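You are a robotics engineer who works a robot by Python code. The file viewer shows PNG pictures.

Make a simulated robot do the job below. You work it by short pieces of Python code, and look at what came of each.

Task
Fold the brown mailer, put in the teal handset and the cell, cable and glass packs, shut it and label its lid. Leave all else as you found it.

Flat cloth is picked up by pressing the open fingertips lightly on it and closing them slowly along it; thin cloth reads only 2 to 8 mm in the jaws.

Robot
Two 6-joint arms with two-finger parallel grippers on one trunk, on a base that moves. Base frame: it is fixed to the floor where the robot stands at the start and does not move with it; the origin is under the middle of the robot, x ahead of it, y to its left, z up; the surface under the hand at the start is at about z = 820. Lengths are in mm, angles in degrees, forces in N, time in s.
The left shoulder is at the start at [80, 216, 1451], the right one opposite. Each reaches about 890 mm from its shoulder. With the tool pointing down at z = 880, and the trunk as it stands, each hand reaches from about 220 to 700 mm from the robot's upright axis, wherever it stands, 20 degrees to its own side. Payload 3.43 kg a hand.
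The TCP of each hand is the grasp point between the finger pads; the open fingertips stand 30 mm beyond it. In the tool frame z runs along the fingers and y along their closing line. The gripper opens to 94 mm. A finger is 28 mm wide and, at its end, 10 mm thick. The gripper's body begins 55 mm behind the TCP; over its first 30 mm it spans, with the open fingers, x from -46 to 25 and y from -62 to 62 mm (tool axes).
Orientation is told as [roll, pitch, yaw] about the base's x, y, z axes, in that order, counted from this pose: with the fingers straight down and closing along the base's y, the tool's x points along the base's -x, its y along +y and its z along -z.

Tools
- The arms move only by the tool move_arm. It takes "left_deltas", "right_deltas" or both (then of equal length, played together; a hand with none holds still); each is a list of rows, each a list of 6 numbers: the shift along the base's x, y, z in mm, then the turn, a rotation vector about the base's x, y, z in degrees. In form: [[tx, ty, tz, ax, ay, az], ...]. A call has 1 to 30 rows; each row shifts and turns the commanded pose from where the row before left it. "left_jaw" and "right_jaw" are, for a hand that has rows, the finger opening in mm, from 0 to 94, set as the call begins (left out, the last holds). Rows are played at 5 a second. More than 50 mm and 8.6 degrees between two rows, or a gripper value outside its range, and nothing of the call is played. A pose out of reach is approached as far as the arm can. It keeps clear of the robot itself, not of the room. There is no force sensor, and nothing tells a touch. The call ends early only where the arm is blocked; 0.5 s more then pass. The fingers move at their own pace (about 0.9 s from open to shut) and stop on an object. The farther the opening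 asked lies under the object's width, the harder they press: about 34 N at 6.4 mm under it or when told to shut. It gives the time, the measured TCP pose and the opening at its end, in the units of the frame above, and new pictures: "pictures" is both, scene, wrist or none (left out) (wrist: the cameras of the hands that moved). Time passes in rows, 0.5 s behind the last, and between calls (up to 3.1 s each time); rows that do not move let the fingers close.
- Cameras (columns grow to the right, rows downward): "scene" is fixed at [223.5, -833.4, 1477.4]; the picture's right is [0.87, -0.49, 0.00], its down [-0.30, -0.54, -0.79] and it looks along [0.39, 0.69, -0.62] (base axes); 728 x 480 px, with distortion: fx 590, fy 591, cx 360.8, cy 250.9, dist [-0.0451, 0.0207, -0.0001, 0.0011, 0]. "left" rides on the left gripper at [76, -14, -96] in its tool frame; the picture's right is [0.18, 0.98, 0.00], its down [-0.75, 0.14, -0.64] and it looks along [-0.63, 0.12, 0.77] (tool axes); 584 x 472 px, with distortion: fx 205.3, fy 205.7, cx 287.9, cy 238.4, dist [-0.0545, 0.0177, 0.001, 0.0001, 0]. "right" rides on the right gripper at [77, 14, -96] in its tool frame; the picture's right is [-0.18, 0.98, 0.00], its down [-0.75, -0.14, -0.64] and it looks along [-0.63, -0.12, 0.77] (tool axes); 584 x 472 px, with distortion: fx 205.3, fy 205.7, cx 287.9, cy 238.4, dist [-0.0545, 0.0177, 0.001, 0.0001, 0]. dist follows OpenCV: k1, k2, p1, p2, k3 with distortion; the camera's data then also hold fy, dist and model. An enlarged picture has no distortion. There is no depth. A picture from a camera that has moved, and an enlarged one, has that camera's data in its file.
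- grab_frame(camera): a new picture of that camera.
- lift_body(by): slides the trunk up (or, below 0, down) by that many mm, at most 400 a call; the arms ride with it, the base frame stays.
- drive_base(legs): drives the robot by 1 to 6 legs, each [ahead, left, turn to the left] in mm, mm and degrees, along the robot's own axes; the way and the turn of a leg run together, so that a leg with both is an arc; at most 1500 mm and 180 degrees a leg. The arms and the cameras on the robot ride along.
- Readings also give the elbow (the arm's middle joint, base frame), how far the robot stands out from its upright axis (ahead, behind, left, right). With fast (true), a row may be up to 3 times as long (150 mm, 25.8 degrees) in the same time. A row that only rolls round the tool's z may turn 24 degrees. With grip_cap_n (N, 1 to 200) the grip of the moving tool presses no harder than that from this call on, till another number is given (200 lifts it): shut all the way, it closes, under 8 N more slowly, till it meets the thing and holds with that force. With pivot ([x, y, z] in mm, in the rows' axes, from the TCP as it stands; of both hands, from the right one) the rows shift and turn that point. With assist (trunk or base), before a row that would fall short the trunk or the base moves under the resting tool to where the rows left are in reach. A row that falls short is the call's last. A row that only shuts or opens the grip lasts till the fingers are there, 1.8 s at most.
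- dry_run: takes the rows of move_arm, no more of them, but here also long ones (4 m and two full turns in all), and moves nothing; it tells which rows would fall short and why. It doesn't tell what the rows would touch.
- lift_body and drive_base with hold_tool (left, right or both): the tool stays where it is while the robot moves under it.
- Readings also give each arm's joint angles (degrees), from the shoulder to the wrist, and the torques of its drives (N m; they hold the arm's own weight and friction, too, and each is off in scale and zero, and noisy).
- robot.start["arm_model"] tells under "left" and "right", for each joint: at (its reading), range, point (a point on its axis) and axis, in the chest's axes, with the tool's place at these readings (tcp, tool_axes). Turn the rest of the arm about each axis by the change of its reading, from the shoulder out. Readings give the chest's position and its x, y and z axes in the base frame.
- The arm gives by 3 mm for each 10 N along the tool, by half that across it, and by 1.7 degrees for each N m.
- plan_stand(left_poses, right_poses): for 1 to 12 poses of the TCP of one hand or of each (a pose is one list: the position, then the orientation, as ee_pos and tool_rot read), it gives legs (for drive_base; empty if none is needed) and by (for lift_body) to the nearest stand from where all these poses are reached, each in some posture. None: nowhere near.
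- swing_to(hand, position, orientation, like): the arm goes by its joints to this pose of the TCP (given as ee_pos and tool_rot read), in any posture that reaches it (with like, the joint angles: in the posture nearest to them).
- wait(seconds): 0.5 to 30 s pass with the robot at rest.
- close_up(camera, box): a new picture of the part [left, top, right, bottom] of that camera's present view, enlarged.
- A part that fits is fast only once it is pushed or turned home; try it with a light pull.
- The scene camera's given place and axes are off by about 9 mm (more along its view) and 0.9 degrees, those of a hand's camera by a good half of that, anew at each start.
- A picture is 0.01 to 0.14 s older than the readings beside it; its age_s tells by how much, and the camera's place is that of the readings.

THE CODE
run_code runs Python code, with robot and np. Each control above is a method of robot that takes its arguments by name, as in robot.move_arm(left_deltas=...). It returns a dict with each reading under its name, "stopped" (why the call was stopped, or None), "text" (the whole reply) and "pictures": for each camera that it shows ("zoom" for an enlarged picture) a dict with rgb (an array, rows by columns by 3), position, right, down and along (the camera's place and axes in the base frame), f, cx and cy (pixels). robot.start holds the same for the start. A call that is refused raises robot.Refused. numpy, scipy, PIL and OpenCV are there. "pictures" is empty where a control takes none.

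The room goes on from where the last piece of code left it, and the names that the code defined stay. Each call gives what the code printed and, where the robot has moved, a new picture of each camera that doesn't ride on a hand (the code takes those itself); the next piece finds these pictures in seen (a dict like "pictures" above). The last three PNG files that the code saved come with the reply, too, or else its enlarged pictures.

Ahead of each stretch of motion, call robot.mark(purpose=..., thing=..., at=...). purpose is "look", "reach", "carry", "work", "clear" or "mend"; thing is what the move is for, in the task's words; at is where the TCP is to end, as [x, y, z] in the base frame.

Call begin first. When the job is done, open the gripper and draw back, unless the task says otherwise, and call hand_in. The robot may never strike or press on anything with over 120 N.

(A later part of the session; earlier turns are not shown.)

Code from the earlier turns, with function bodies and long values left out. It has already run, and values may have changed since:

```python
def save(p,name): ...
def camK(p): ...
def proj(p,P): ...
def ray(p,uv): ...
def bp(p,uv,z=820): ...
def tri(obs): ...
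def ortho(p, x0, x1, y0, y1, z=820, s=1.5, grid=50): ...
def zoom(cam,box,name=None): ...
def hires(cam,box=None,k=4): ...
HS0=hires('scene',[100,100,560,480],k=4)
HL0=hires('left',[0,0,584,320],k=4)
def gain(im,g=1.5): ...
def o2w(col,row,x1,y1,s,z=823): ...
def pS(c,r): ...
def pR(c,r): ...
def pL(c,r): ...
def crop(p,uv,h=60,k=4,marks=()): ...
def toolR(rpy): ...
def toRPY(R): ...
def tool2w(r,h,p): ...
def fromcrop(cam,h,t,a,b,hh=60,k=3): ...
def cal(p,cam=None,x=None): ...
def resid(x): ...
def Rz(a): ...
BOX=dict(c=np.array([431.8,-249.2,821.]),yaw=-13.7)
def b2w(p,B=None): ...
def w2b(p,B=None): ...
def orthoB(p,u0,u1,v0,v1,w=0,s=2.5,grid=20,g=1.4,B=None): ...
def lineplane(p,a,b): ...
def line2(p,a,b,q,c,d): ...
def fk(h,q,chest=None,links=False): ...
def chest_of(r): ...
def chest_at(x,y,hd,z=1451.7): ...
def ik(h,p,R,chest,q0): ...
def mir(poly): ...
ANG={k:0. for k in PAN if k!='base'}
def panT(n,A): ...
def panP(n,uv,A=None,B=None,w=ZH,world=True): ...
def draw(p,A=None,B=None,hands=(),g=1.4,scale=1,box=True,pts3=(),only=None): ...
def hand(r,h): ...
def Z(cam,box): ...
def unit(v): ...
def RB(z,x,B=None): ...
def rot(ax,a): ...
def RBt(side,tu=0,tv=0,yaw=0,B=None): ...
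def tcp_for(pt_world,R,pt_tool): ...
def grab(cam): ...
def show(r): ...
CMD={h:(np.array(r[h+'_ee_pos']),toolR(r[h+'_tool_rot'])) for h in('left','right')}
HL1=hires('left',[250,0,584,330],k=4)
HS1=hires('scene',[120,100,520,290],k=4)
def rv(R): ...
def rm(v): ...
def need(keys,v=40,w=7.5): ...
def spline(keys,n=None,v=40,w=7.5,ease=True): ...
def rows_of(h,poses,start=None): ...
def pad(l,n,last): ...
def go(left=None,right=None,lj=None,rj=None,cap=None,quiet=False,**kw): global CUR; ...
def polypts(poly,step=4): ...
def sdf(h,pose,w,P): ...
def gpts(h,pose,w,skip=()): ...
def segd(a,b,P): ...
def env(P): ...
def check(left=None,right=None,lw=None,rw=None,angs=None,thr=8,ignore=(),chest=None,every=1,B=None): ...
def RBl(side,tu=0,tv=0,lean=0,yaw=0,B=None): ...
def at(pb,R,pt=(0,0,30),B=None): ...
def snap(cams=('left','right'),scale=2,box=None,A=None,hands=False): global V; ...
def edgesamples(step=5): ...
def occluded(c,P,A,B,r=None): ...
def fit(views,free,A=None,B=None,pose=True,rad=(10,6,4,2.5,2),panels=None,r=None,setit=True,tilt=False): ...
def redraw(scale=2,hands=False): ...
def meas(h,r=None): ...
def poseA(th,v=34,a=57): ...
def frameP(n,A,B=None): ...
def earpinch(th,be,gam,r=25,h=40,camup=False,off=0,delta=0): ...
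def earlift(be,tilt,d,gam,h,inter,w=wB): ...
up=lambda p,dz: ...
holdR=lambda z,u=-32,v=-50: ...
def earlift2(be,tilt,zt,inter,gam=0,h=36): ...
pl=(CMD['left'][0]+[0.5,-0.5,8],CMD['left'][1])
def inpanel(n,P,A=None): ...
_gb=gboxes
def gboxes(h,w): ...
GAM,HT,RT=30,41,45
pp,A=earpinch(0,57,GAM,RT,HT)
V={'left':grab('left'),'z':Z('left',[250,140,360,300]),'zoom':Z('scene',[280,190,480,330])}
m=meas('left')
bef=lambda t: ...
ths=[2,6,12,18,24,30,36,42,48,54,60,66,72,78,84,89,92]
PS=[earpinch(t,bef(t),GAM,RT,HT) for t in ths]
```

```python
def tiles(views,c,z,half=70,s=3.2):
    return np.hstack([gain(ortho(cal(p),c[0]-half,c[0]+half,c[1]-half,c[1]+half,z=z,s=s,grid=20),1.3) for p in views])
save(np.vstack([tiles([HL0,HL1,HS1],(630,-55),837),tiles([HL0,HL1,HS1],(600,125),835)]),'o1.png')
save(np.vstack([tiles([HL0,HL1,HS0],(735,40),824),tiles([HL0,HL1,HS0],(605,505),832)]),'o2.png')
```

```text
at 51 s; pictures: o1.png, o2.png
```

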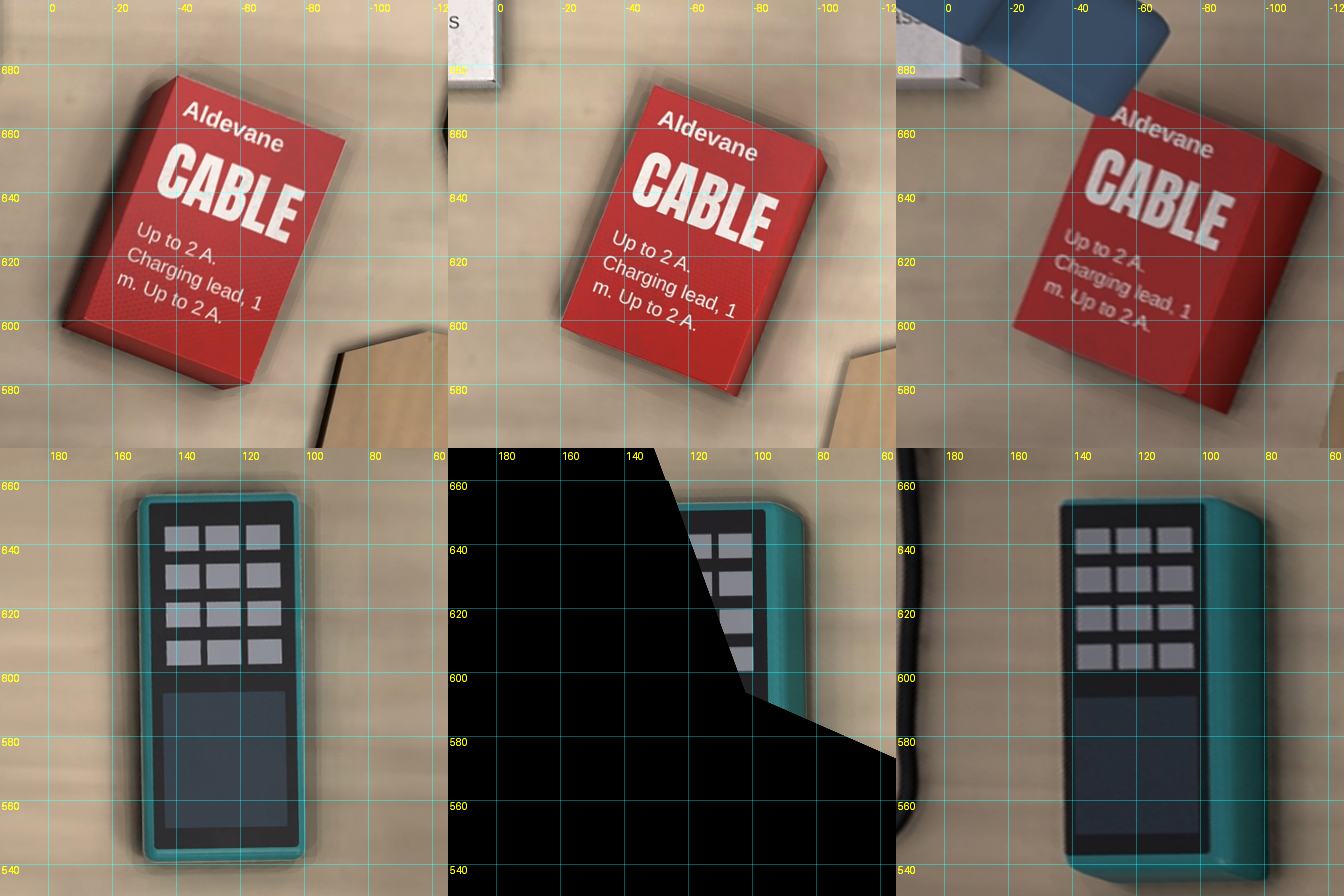

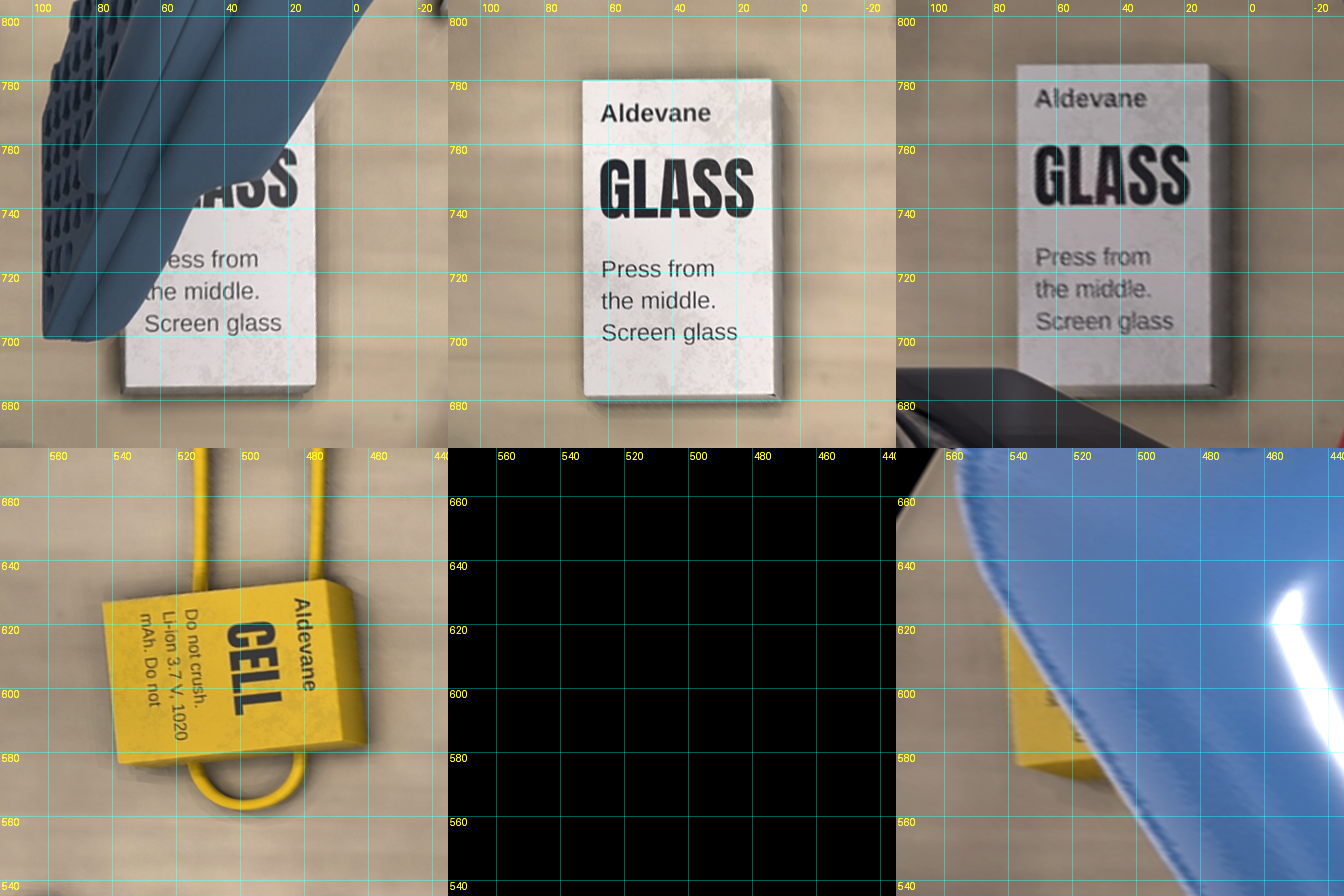

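```python
robot.mark(purpose='work',thing='brown mailer: back wall',at=list(map(float,PS[-1][0][0])))
r=go([p for p,a in PS[:8]])
ANG.update(PS[7][1]);ANG['lid']=-6
V={'left':grab('left'),'right':grab('right'),'zoom':Z('scene',[230,120,560,440])}
fit(list(V.values()),['back','lid','earBL'],rad=(14,8,5,3,2));redraw(1.5)
```

```text
t 53.3 stopped None
  left [ 573.  -129.1  893.5] [-37.7, -19.8, -43.8] w 2.1 B [ 81.7 165.4  71.2] err [-0.1  0.7  1. ] rot 0.3 
     q [17.1, 15.9, 0.0, 87.4, 42.9, -101.8, -23.6] tq [0.3, 11.52, 1.22, 5.65, 0.31, 0.41, -0.03]
  right [ 393.8 -290.   854.1] [-0.1, -0.1, -15.5] w 90.1 B [-32.8 -46.5  31.8] err [0.2 0.7 2.8] rot 0.4 
     q [-25.8, 16.4, 0.0, 88.9, 0.0, -105.3, 7.0] tq [-0.1, 12.47, -0.11, 5.31, -0.11, 0.32, 0.26]
  chest [-0.4, 0.3, 1345.4] [-1.5, -1.2, -34.4]
fit c [ 438.  -257.7  822.3] yaw -19.5 {'back': 42.2, 'lid': -0.9, 'earBL': 39.7} med 0.44 1588
at 53 s; pictures: scene, o1.png, o2.png, o3.png
```

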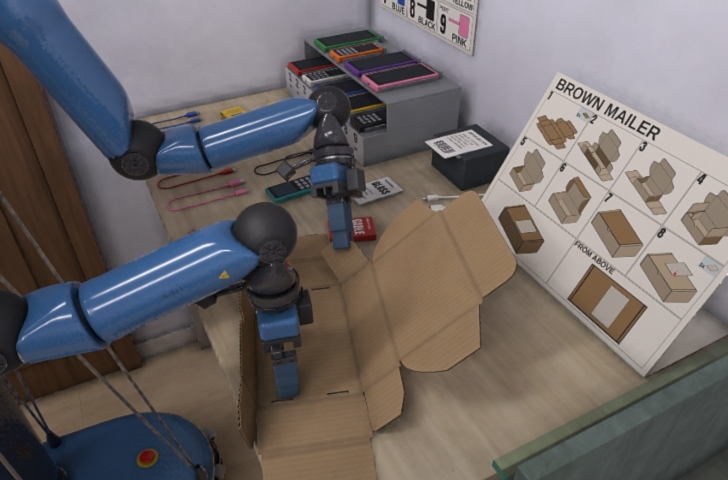

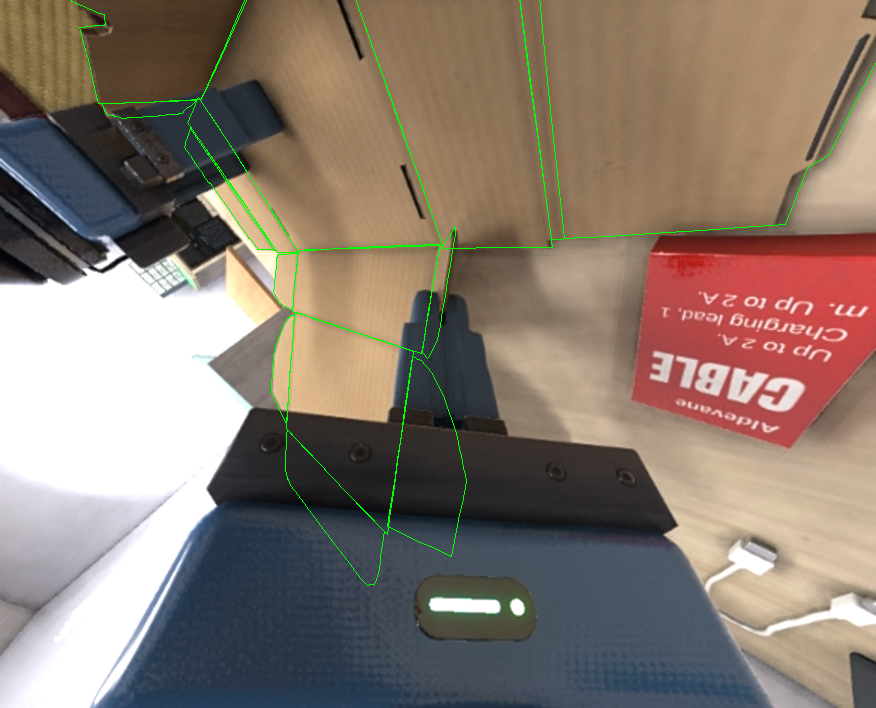

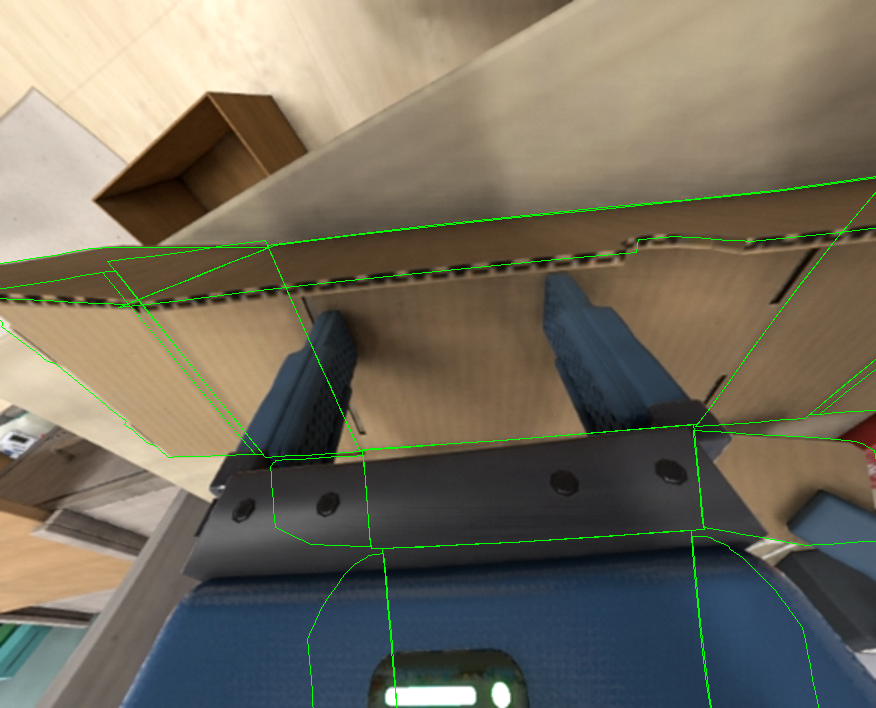

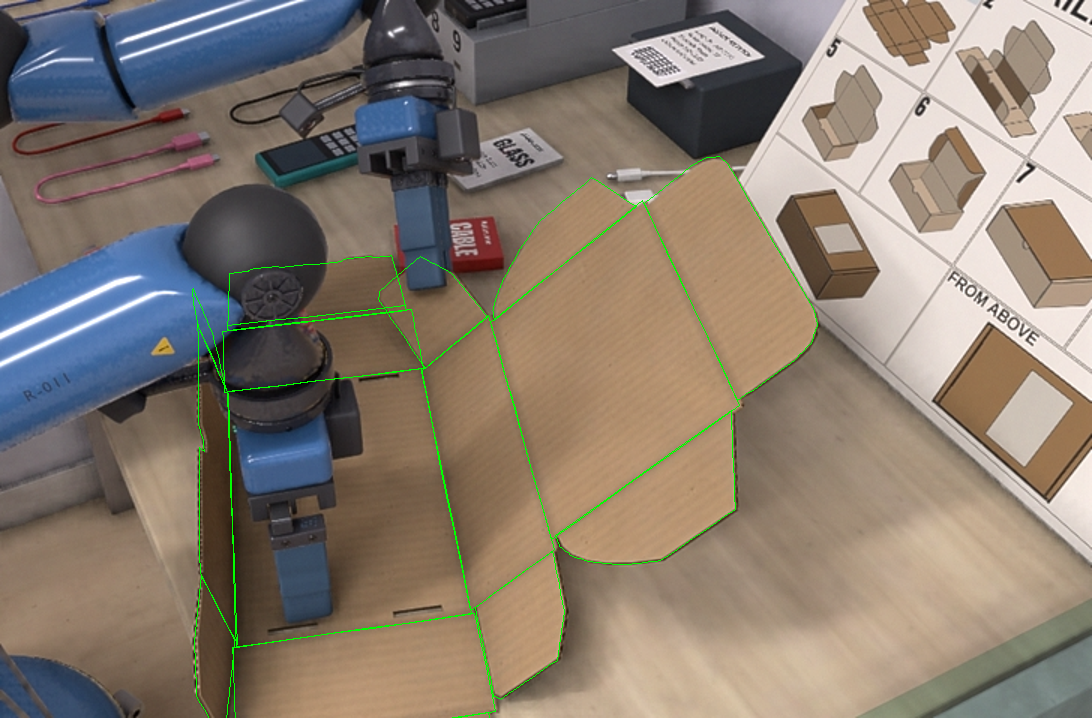

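```python
ths=[48,54,60,66,72,78,84,90,97,104,111,118]
PS=[earpinch(t,bef(t),GAM,RT,HT) for t in ths]
r=go([p for p,a in PS])
ANG.update(PS[-1][1]);ANG['lid']=-15
V={'left':grab('left'),'right':grab('right'),'zoom':Z('scene',[150,100,480,440])}
fit(list(V.values()),['back','lid','earBL','earBR'],rad=(20,14,8,5,3,2));redraw(1.5)
```

```text
t 56.1 stopped None
  left [ 543.9 -100.7  872.2] [45.0, -49.1, -150.0] w 2.2 B [ 47.3 183.3  49.9] err [-0.2  2.2 -0.2] rot 0.7 
     q [26.0, 4.4, 0.0, 88.5, 62.4, -90.3, -118.3] tq [-1.21, 6.29, 1.3, 5.09, 0.26, -0.31, -0.45]
  right [ 393.4 -290.3  854.1] [-0.1, -0.2, -15.6] w 90.1 B [-31.1 -45.7  31.8] err [-0.2  0.4  2.8] rot 0.4 
     q [-25.7, 16.4, 0.0, 88.9, 0.0, -105.2, 7.0] tq [-0.26, 12.93, -0.08, 5.3, 0.25, 0.22, 0.18]
  chest [-1.0, 0.5, 1345.5] [-1.5, -1.2, -34.4]
fit c [ 438.1 -255.8  822.3] yaw -19.2 {'back': 129.1, 'lid': -32.5, 'earBL': -8.0, 'earBR': -6.8} med 0.43 1210
at 56 s; pictures: scene, o1.png, o2.png, o3.png
```

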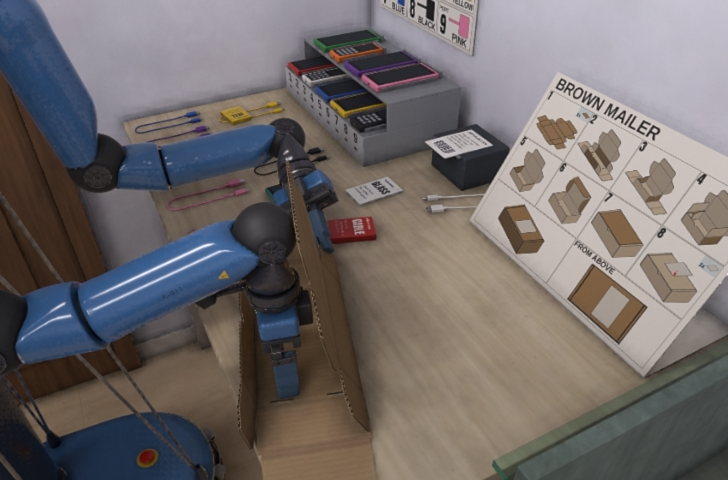

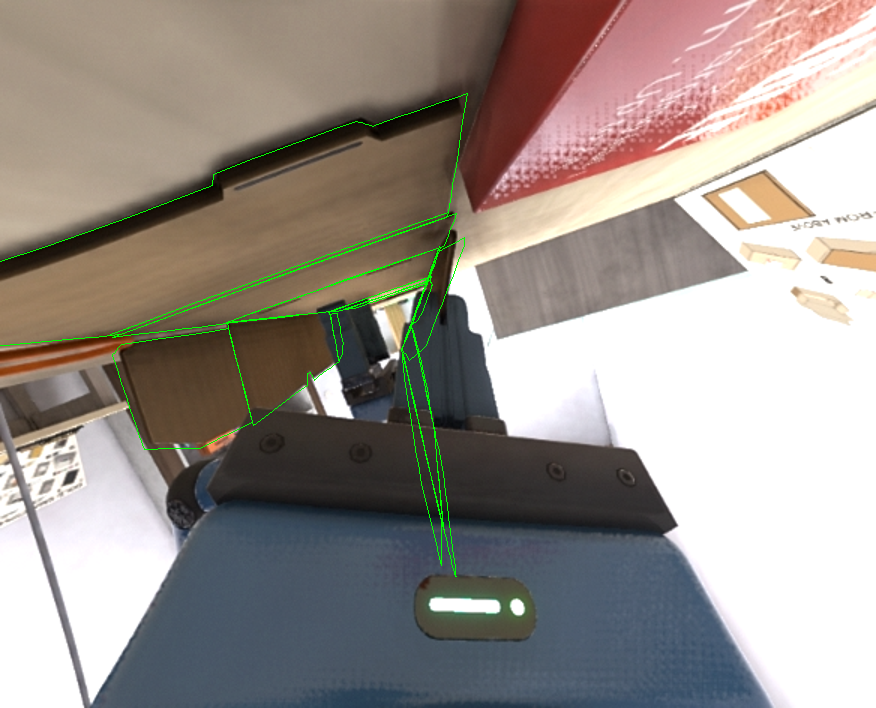

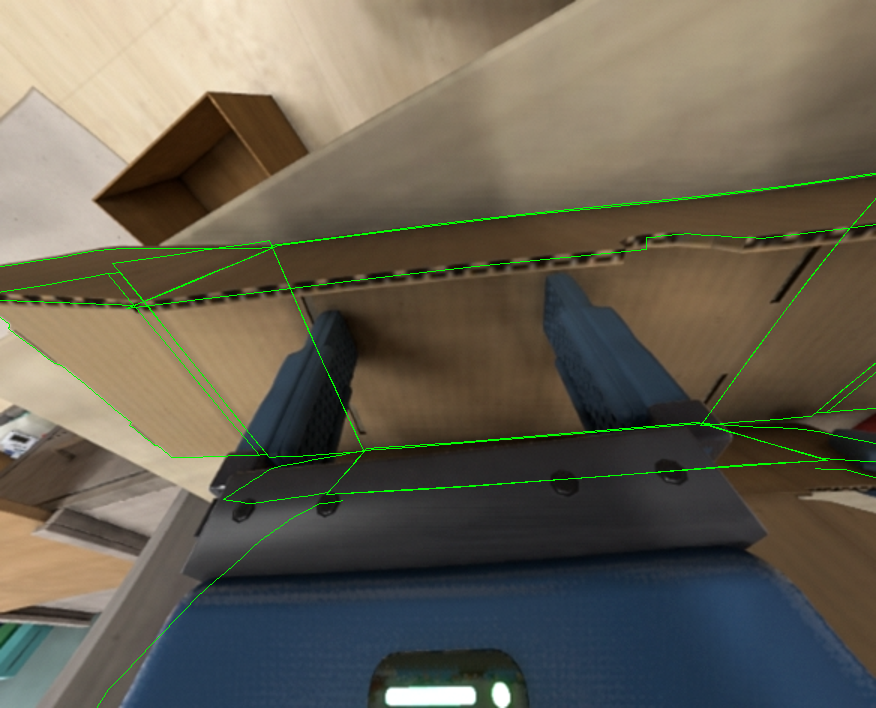

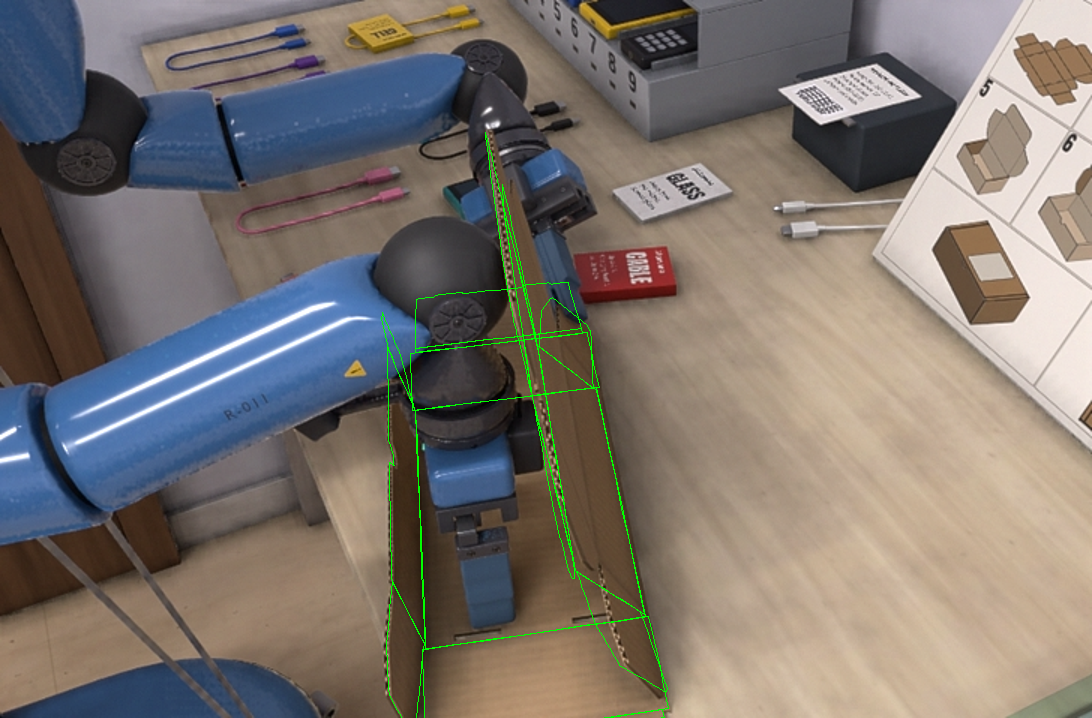

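```python
BOX['c'][:2]=[440.3,-257.3];BOX['yaw']=-19.7
ANG.update(back=116,lid=-15,earBL=-3,earBR=0)
a,b=fit([V['zoom']],['back','lid','earBR','tuck'],rad=(5,3,2),setit=False)
ths=[124,130,135]
PS=[earpinch(t,bef(t),GAM,RT,HT) for t in ths]
check([p for p,a in PS],angs=[dict(a,lid=-(a['back']-95)) for p,a in PS],lw=2,ignore=('earBL','base','outR'),thr=12)
r=go([p for p,a in PS])
ANG.update(PS[-1][1]);ANG.update(back=131,lid=-38,earBR=-5)
V={'left':grab('left'),'zoom':Z('scene',[200,140,420,450])}
a,b=fit([V['zoom']],['back','lid','earBR','tuck'],rad=(6,4,3,2),setit=False)
ANG.update(a);redraw(1.5)
```

```text
fit c [ 440.5 -256.6  822.3] yaw -19.8 {'back': 117.0, 'lid': -15.8, 'earBR': 0.0, 'tuck': -0.5} med 0.38 596
 0 |L J[  26    3   89   63  -89 -125] table 0.7 |R J[ -26   17   89    0 -105    7] lid:bk 9.7 tuck:ball 3.1 tuck:arm -3 table 1.5
 1 |L J[  26    2   90   63  -88 -132] table 3.9 |R J[ -26   17   89    0 -105    7] lid:bk 3.7 lid:arm 12 tuck:ball -2.9 tuck:arm -9 table 1.5
 2 |L J[  26    1   91   63  -87 -137] table 8.0 |R J[ -26   17   89    0 -105    7] lid:bk -0.5 lid:arm 11 tuck:ball -7.7 tuck:arm -14 table 1.5
t 57.1 stopped None
  left [537.1 -99.9 869.1] [57.1, -34.6, -163.0] w 1.9 B [ 38.1 180.8  46.8] err [-0.9  0.5  0.8] rot 0.9 
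     q [26.3, 1.2, 0.0, 91.1, 63.2, -86.7, -136.4] tq [-0.07, 7.05, 1.3, 4.84, -0.34, 0.54, -0.48]
  right [ 393.2 -290.2  854.1] [0.1, -0.3, -15.7] w 90.1 B [-33.3 -46.9  31.8] err [-0.4  0.5  2.8] rot 0.4 
     q [-25.8, 16.3, 0.0, 89.0, 0.0, -105.1, 7.1] tq [-0.13, 12.8, -0.02, 5.63, 0.12, 0.11, 0.18]
  chest [-1.2, 0.3, 1347.0] [-1.5, -1.2, -34.4]
fit c [ 439.6 -259.1  822.3] yaw -19.8 {'back': 133.0, 'lid': -40.2, 'earBR': -2.8, 'tuck': 0.1} med 0.28 685
at 57 s; pictures: scene, o1.png, o2.png
```

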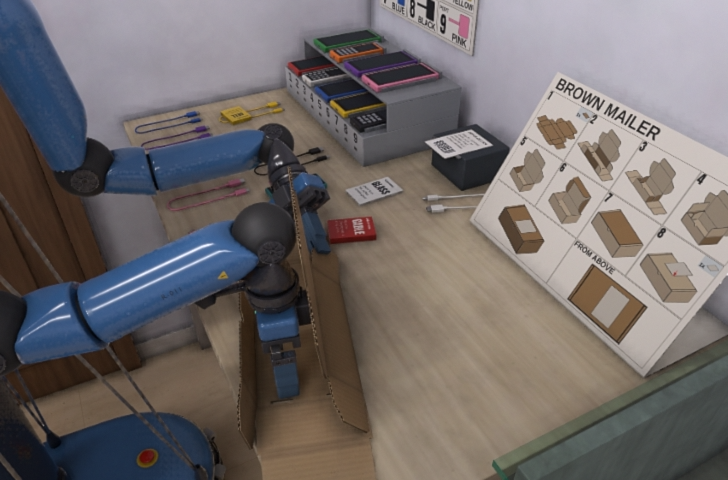

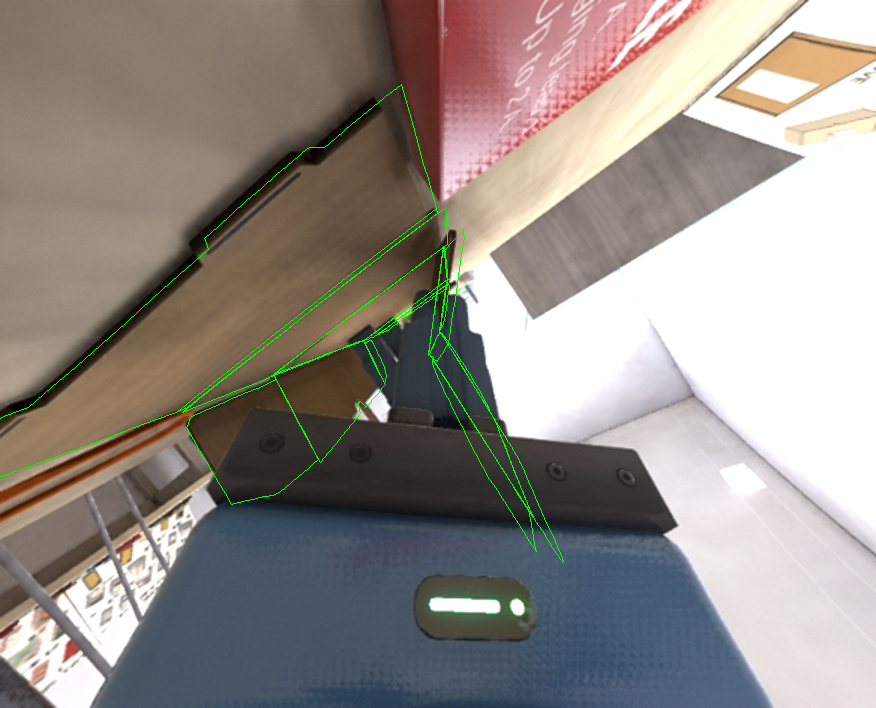

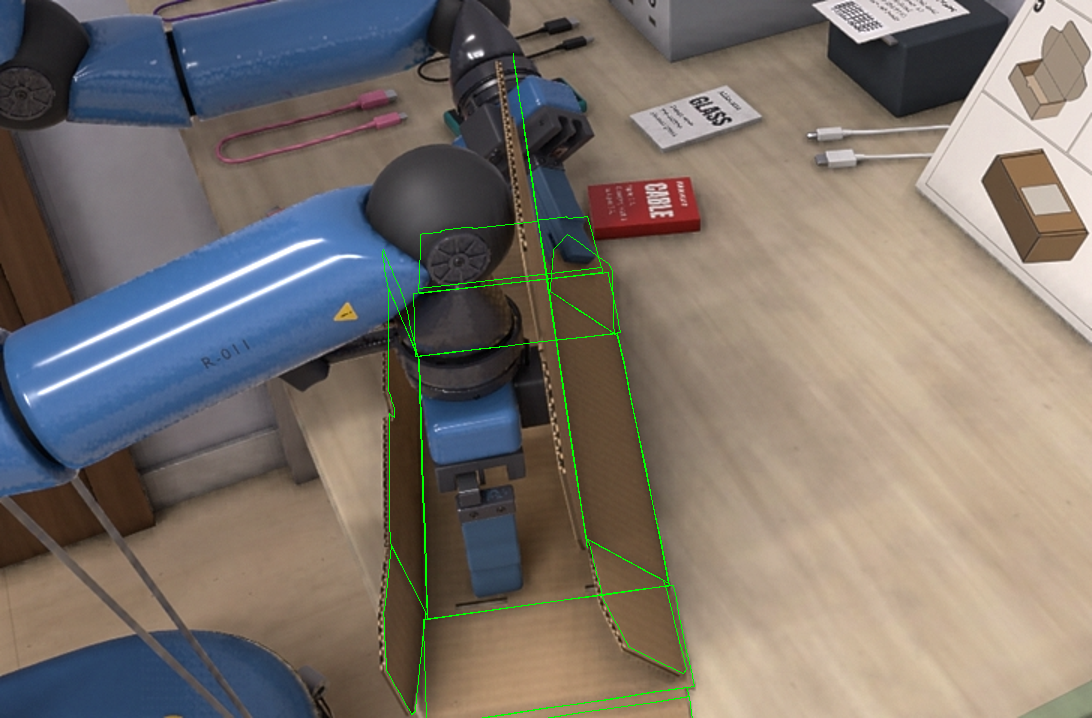

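```python
r=go([earpinch(139.5,-15,GAM,RT,HT)[0]])
CUR=robot.wait(seconds=12);show(CUR)
ANG.update(back=137,lid=-45,earBL=-15,earBR=-10)
V={'zoom':Z('scene',[200,140,420,450])}
a,b=fit([V['zoom']],['back','lid','earBR'],rad=(5,4,3,2),setit=False)
PS=[earpinch(t,be,GAM,RT,HT) for t,be in((132,-14),(124,-12),(116,-9),(108,-6),(100,-2),(93,2),(87,6),(83,9))]
check([p for p,a in PS],angs=[dict(a,lid=-45) for p,a in PS],lw=2,ignore=('earBL','base','outR'),thr=12)
```

```text
t 57.5 stopped None
  left [ 537.1 -101.6  871.5] [56.0, -29.2, -166.3] w 2.0 B [ 38.6 179.2  49.2] err [-1.3  0.5  0.5] rot 1.6 
     q [25.5, 2.0, 0.0, 92.2, 60.5, -88.3, -140.2] tq [0.13, 7.71, 1.26, 5.16, -0.29, 0.65, -0.68]
  right [ 393.2 -290.2  854.1] [0.0, -0.4, -15.6] w 90.1 B [-33.3 -46.9  31.8] err [-0.4  0.5  2.8] rot 0.5 
     q [-25.8, 16.2, 0.0, 89.2, -0.1, -105.0, 7.2] tq [-0.23, 12.9, -0.03, 5.52, -0.03, 0.21, 0.18]
  chest [-1.0, -0.0, 1347.1] [-1.5, -1.2, -34.4]
t 69.8 stopped None
  left [ 537.  -101.6  871.4] [56.1, -28.7, -166.3] w 1.8 B [ 38.6 179.2  49.1] err [-1.4  0.5  0.4] rot 1.1 
     q [25.4, 1.9, 0.0, 92.3, 60.4, -88.1, -140.6] tq [0.54, 7.6, 1.29, 5.02, -0.07, 0.68, -0.52]
  right [ 393.2 -290.1  854.1] [0.0, -0.4, -15.6] w 90.1 B [-33.3 -46.8  31.8] err [-0.4  0.6  2.8] rot 0.5 
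     q [-25.8, 16.2, 0.0, 89.2, -0.1, -105.0, 7.2] tq [-0.04, 13.01, -0.08, 5.07, 0.07, 0.16, 0.13]
  chest [-1.1, 0.2, 1347.1] [-1.5, -1.2, -34.4]
fit c [ 440.  -258.4  822.3] yaw -19.9 {'back': 136.9, 'lid': -43.2, 'earBR': -8.1} med 0.45 609
 0 |L J[  25    5   90   59  -91 -134] |R J[ -26   17   88    0 -105    7] lid:bk 11.5 table 1.5
 1 |L J[  25    7   87   59  -94 -126] |R J[ -26   17   88    0 -105    7] table 1.5
 2 |L J[  25    9   85   60  -95 -119] table 9.8 |R J[ -26   17   88    0 -105    7] table 1.5
 3 |L J[  25   11   82   60  -97 -111] table 7.1 |R J[ -26   17   88    0 -105    7] table 1.5
 4 |L J[  25   12   81   60  -97 -102] table 6.6 |R J[ -26   17   88    0 -105    7] table 1.5
 5 |L J[ 25  12  81  60 -97 -94] table 9.1 |R J[ -26   17   88    0 -105    7] table 1.5
 6 |L J[ 25  12  81  60 -97 -87] |R J[ -26   17   88    0 -105    7] table 1.5
 7 |L J[ 24  12  82  59 -96 -81] |R J[ -26   17   88    0 -105    7] table 1.5
at 70 s; pictures: scene, 250_zoom.png
```

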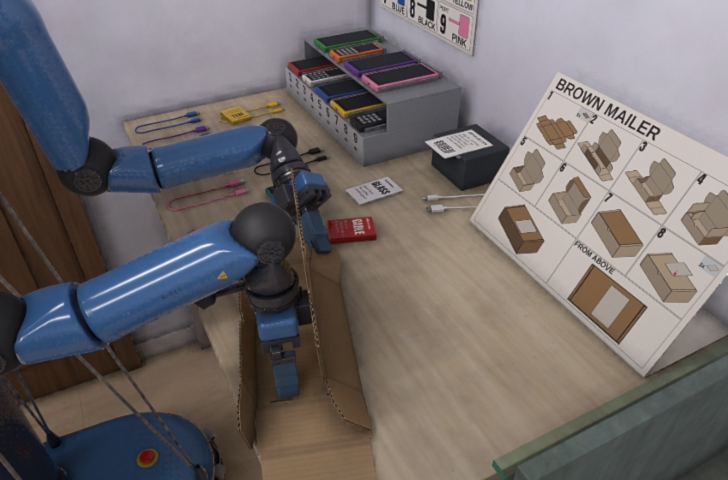

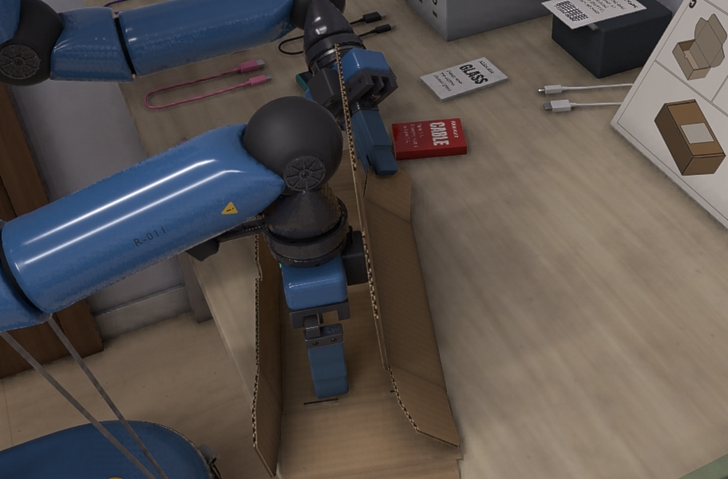

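```python
B0=dict(c=BOX['c'].copy(),yaw=BOX['yaw'])
def moved(B,piv,dyaw,shift,s=1):
    p=b2w(piv,B);Bn=dict(yaw=B['yaw']+dyaw*s,c=None)
    Bn['c']=p+Rz(dyaw*s)@(B['c']-p)+Rz(B['yaw'])@np.array(shift,float)*s
    return Bn
def carry(pose,Ba,Bb):
    Q=Rz(Bb['yaw']-Ba['yaw']);return (Bb['c']+Q@(pose[0]-Ba['c']),Q@pose[1])
Lp=[p for p,a in PS];Rp=[CMD['right']]*len(Lp)
for s in(.2,.6,.9,1):
    Bn=moved(B0,[0,200,0],-2,[-8,-12,0],s);Lp.append(carry(PS[-1][0],B0,Bn));Rp.append(carry(CMD['right'],B0,Bn))
print(Bn,b2w([[-66,-255,0],[-71,-113,0],[66,255,0]],Bn))
robot.mark(purpose='work',thing='brown mailer: back wall',at=list(map(float,Lp[-1][0])))
r=go(Lp,Rp)
BOX.update(Bn);ANG.update(back=83,lid=-28,earBL=9,earBR=-5)
V={'right':grab('right'),'zoom':Z('scene',[200,140,480,470])}
fit([V['zoom']],['back','lid','earBR'],rad=(25,14,8,4,3,2));fit(list(V.values()),['back','lid','earBR','front'],rad=(4,3,2));redraw(1.5)
```

```text
{'yaw': -21.7, 'c': array([ 422.19, -263.43,  822.3 ])} [[ 266.58 -475.96  822.3 ]
 [ 314.44 -342.17  822.3 ]
 [ 577.8   -50.91  822.3 ]]
Traceback (most recent call last):
  File "code47", line 14, in <module>
    r=go(Lp,Rp)
  File "code17", line 40, in go
    r=robot.move_arm(**a);CUR=r
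Refused: row 5 steps farther than a row can; nothing moved
at 70 s; pictures: scene
```

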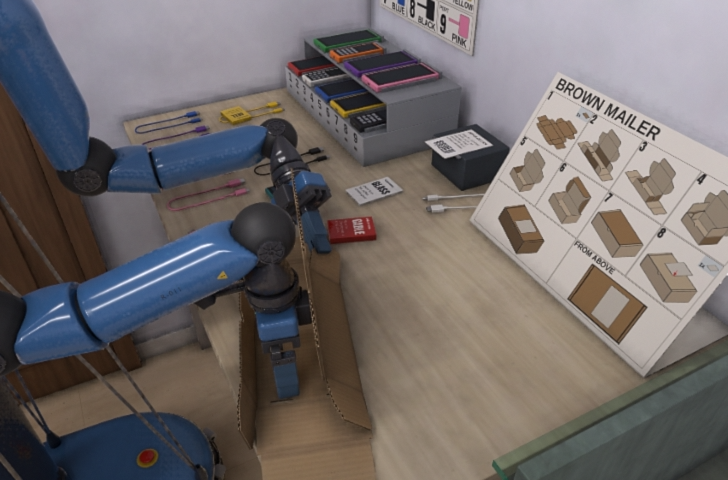

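```python
PS=[earpinch(t,be,GAM,RT,HT) for t,be in((133,-14),(125.5,-12),(118,-9.5),(110.5,-7),(103,-4),(96,0),(89,4),(83,8))]
Lp=[p for p,a in PS];Rp=[CMD['right']]*len(Lp)
for s in(.2,.6,.9,1):
    Bn=moved(B0,[0,200,0],-2,[-8,-12,0],s);Lp.append(carry(PS[-1][0],B0,Bn));Rp.append(carry(CMD['right'],B0,Bn))
r=go(Lp,Rp)
BOX.update(Bn);ANG.update(back=83,lid=-28,earBL=9,earBR=-5)
V={'right':grab('right'),'zoom':Z('scene',[200,140,480,470])}
fit([V['zoom']],['back','lid','earBR'],rad=(25,14,8,4,3,2));fit(list(V.values()),['back','lid','earBR','front'],rad=(4,3,2));redraw(1.5)
```

```text
t 72.5 stopped None
  left [ 552.8 -120.3  878.5] [-13.0, -58.5, -92.0] w 1.7 B [ 59.7 166.9  56.2] err [1.  0.2 0.6] rot 0.6 
     q [22.8, 11.1, 0.0, 82.8, 59.6, -96.9, -81.7] tq [-1.74, 7.98, 1.26, 4.07, 0.45, -0.45, 0.17]
  right [ 375.  -294.3  851.9] [0.0, -0.1, -17.8] w 90.1 B [-49.  -56.8  29.6] err [0.7 0.9 0.6] rot 0.1 
     q [-24.7, 13.5, 0.0, 93.0, 0.0, -106.5, 8.2] tq [0.18, 10.71, -0.13, 4.79, 0.24, -0.15, 0.1]
  chest [-0.2, -0.5, 1346.7] [-1.5, -1.2, -34.4]
fit c [ 425.7 -262.5  822.3] yaw -21.3 {'back': 83.7, 'lid': -22.5, 'earBR': -1.0} med 0.31 818
fit c [ 424.  -262.   822.3] yaw -21.1 {'back': 82.1, 'lid': -20.9, 'earBR': -0.9, 'front': 80.1} med 0.39 1076
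at 73 s; pictures: scene, o1.png, o2.png
```

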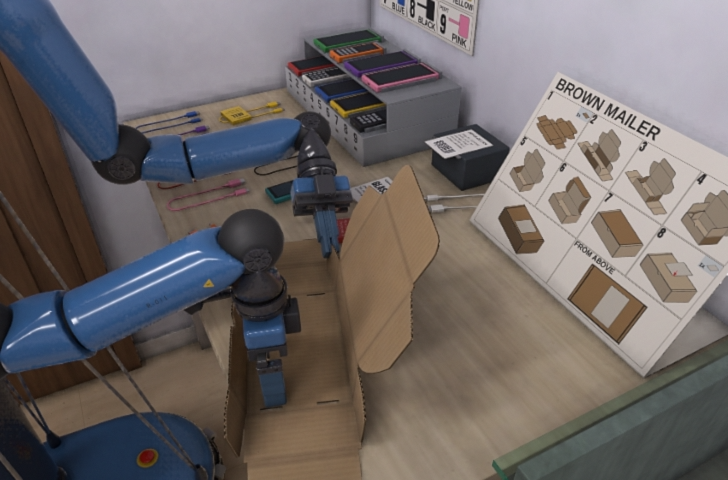

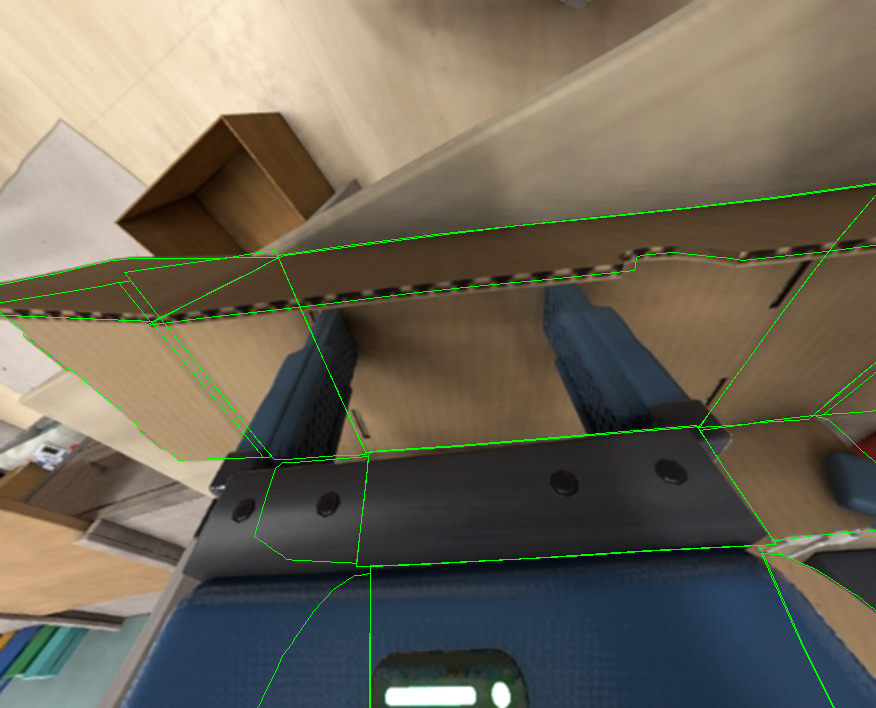

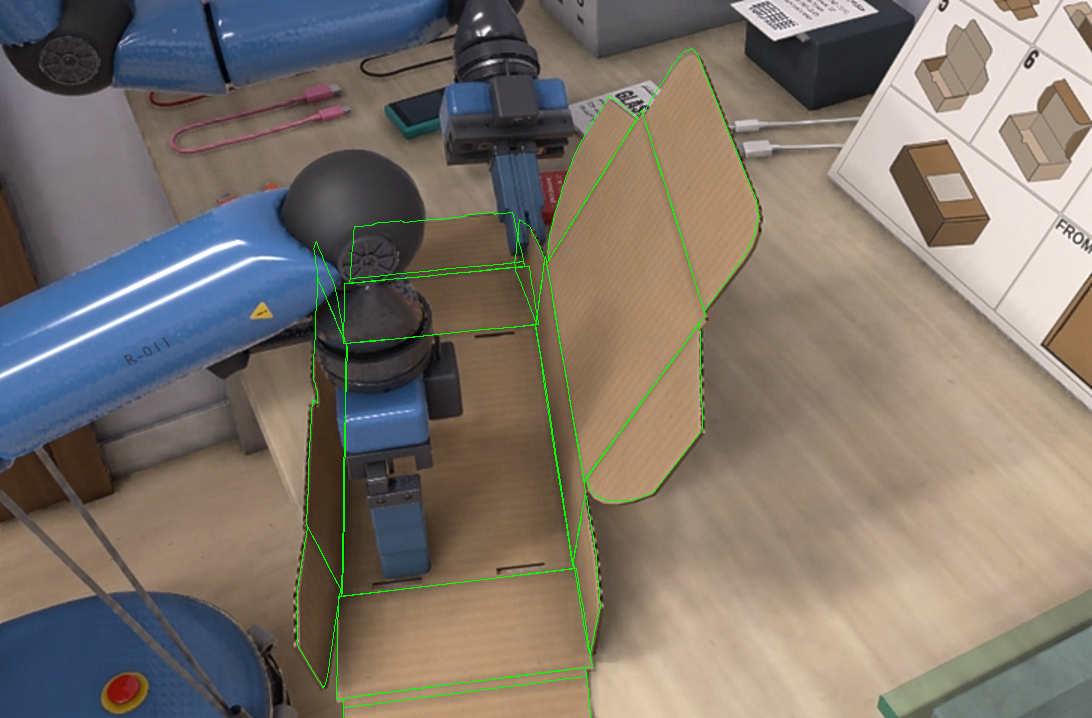

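```python
BOX['c'][:2]=[425.5,-262.3];BOX['yaw']=-21.3;ANG.update(back=80,lid=-22.5,earBR=0,earBL=8)
def finger_pts(w,g):
    """corner lines of the finger on tool side g, in tool axes"""
    o=[]
    for z in np.arange(30,-43,-3):
        for x in(-14,14):
            for y in((0,10) if z>6 else(-2.7,15)): o.append((x,g*(w/2+y),z))
    return np.array(o,float)
def earpush(name,be,tilt,w=50,r=47,ztip=22,A=None,gap=0,tu=0):
    sg=1 if name[-1]=='L' else -1
    A=dict(ANG if A is None else A);A[name]=be
    R=RBl((0,sg),tu=tu,lean=tilt);g=sg   # far finger
    F=frameP(name,A);n=-F[:,2];er=F[:,1]*sg
    su=1 if name[3]=='B' else -1
    P0=panP(name,[su*(71+ztip),sg*(110.5+r)],A)
    tipc=np.array([0,g*(w/2+5),30.]);FP=(finger_pts(w,g)-tipc)@R.T
    nh=unit([n[0],n[1],0]);c=P0.copy();c[2]=BOX['c'][2]+ztip
    FP=FP[FP[:,2]+ztip<66]
    d=(c+FP-P0)@n;k=np.argmin(d)
    c=c+nh*(1.25+gap-d[k])/(nh@n)
    eh=unit([er[0],er[1],0]);c=c-eh*0.6*(FP[k]@eh)
    return (tcp_for(c,R,tipc),R),A
BS=[(0,40,3),(20,36,0),(42,32,0),(65,28,0),(88,25,0),(110,24,0),(128,24,0),(141,24,0)]
PB=[earpush('earBL',b,t,gap=g,r=50) for b,t,g in BS]
for p,a in PB: print(a['earBL'],w2b(p[0]+p[1]@[0,30,30]))
check([p for p,a in PB],angs=[a for p,a in PB],lw=50,ignore=('base','outR'),thr=10)
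FS=[(-7,24,6),(15,24,0),(38,24,0),(62,24,0),(86,24,0),(108,24,0),(127,24,0),(141,24,0)]
PF=[earpush('earFL',b,t,gap=g,r=50,A=dict(ANG,earBL=80)) for b,t,g in FS]
for p,a in PF: print(a['earFL'],w2b(p[0]+p[1]@[0,30,30]))
check([p for p,a in PF],angs=[a for p,a in PF],lw=50,ignore=('base','outR'),thr=10)
print(w2b(CMD['left'][0]+CMD['left'][1]@[0,0,30]),Rz(-BOX['yaw'])@CMD['left'][1])
```

```text
0 [ 94.34 127.45  22.  ]
20 [ 69.69 158.48  22.  ]
42 [ 49.16 158.84  22.  ]
65 [ 35.66 144.64  22.  ]
88 [ 28.8  125.74  22.  ]
110 [ 23.5  107.02  22.  ]
128 [29.44 92.23 22.  ]
141 [36.76 82.81 22.  ]
 0 |L J[ 13  12  89  40 -98 -83] earBL:rib 4.9 dustL:rail 9.5 |R J[ -25   14   93    0 -106    8] table 1.5
 1 |L J[  15    8   96   37 -103  -83] earBL:rib 1.5 |R J[ -25   14   93    0 -106    8] table 1.5
 2 |L J[  13    5  101   33 -104  -81] earBL:tip 2.0 |R J[ -25   14   93    0 -106    8] table 1.5
 3 |L J[   9    3  105   29 -104  -78] earBL:tip 2.4 |R J[ -25   14   93    0 -106    8] table 1.5
 4 |L J[   4    3  106   25 -104  -74] earBL:tip 1.4 |R J[ -25   14   93    0 -106    8] table 1.5
 5 |L J[   1    3  107   24 -103  -71] earBL:tip 2.1 |R J[ -25   14   93    0 -106    8] table 1.5
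 6 |L J[  -1    4  105   24 -102  -69] earBL:tip 2.1 |R J[ -25   14   93    0 -106    8] table 1.5
 7 |L J[  -2    6  103   24 -101  -68] earBL:tip 1.6 |R J[ -25   14   93    0 -106    8] table 1.5
-7 [-107.25  136.69   22.  ]
15 [-78.76 159.91  22.  ]
38 [-56.58 156.68  22.  ]
62 [-37.08 147.19  22.  ]
86 [-29.04 127.62  22.  ]
108 [-23.1  108.72  22.  ]
127 [-28.94  93.    22.  ]
141 [-36.71  82.8   22.  ]
 0 |L J[   1  -18  127   24 -102  -71] |R J[ -25   14   93    0 -106    8] table 1.5
 1 |L J[   7  -14  124   25 -106  -77] earFL:fin 1.4 |R J[ -25   14   93    0 -106    8] table 1.5
 2 |L J[   7  -11  121   25 -106  -76] earFL:fin 1.8 |R J[ -25   14   93    0 -106    8] table 1.5
 3 |L J[   6   -7  118   25 -106  -75] earFL:tip 2.1 |R J[ -25   14   93    0 -106    8] table 1.5
 4 |L J[   2   -6  116   24 -104  -72] front:tip 9.4 earFL:tip 2.0 |R J[ -25   14   93    0 -106    8] table 1.5
 5 |L J[  -1   -4  114   24 -103  -69] front:fin -2.2 earFL:fin -2.5 |R J[ -25   14   93    0 -106    8] table 1.5
 6 |L J[  -4   -4  115   23 -102  -67] front:rib -1.1 earFL:fin 1.1 |R J[ -25   14   93    0 -106    8] table 1.5
 7 |L J[  -6   -5  115   23 -101  -65] front:rib 6.6 earFL:tip 1.6 |R J[ -25   14   93    0 -106    8] table 1.5
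[ 67.7  152.25  40.27] [[-0.17  0.98  0.05]
 [ 0.5   0.13 -0.86]
 [-0.85 -0.12 -0.51]]
at 73 s; pictures: none, as the robot has not moved
```

```python
wE=54
def far(u,v,z,tilt,w=wE,tu=0,yaw=0):
    sg=1 if v>0 else -1
    R=RBl((0,sg),tu=tu,lean=tilt,yaw=yaw);return at([u,v,z],R,(0,sg*w/2,30))
keys=[CMD['left'],far(64,155,36,52,yaw=4),far(51,156,29,43),far(37,145,24,34),far(29,126,22,27),far(24,107,22,24),far(29,92,22,24),far(36.8,82.8,22,24)]
Lp=spline(keys,n=11)
print([round(np.linalg.norm(x[3:]),1) for x in rows_of('left',Lp)])
check(Lp,lw=wE,ignore=('base','outR','earBL'),thr=10,every=2)
robot.mark(purpose='work',thing='brown mailer: left back ear',at=list(map(float,Lp[-1][0])))
r=go([CMD['left']]+Lp,[up(CMD['right'],-4)],lj=wE)
CUR=robot.wait(seconds=3)
ANG.update(earBL=135,back=75)
V={'left':grab('left'),'right':grab('right'),'zoom':Z('scene',[200,140,480,470])}
fit([V['zoom']],['back','lid'],rad=(25,14,8,4,3,2),pose=False);fit(list(V.values()),['back','lid','earBL'],rad=(10,6,4,3,2));redraw(1.5)
```

```text
[np.float64(2.7), np.float64(4.6), np.float64(4.4), np.float64(4.6), np.float64(4.5), np.float64(4.6), np.float64(4.6), np.float64(4.6), np.float64(3.9), np.float64(0.9), np.float64(0.0)]
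 0 |L J[ 22  10  86  58 -98 -83] |R J[ -25   14   93    0 -106    8] table 1.5
 2 |L J[ 21   6  94  52 -99 -85] |R J[ -25   14   93    0 -106    8] table 1.5
 4 |L J[  18    6   97   44 -103  -85] |R J[ -25   14   93    0 -106    8] table 1.5
 6 |L J[  12    4  103   34 -103  -80] |R J[ -25   14   93    0 -106    8] table 1.5
 8 |L J[   2    3  106   25 -103  -72] |R J[ -25   14   93    0 -106    8] table 1.5
10 |L J[  -2    6  103   24 -101  -68] |R J[ -25   14   93    0 -106    8] table 1.5
t 76.0 stopped None
  left [ 468.6 -176.9  872.4] [0.3, -23.9, -111.4] w 53.9 B [ 9.1 95.2 50.1] err [-0.5  0.4  0.7] rot 0.3 
     q [-2.6, 6.4, 0.0, 102.6, 23.3, -101.0, -68.3] tq [0.83, 9.49, 1.29, 5.18, 0.08, 0.49, 0.09]
  right [ 374.7 -294.4  851.8] [0.0, -0.1, -17.8] w 90.1 B [-35.7 -48.4  29.5] err [0.4 0.8 4.5] rot 0.1 
     q [-24.7, 13.6, 0.0, 92.7, 0.0, -106.4, 8.2] tq [-0.53, 8.05, 0.02, 1.94, 0.21, 0.23, 0.14]
  chest [-2.1, 0.3, 1346.1] [-1.5, -1.2, -34.4]
fit c [ 425.5 -262.3  822.3] yaw -21.3 {'back': 71.3, 'lid': -22.4} med 0.32 758
fit c [ 422.7 -264.4  822.3] yaw -21.2 {'back': 69.6, 'lid': -20.2, 'earBL': 144.0} med 0.36 1377
at 79 s; pictures: scene, o1.png, o2.png, o3.png
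```

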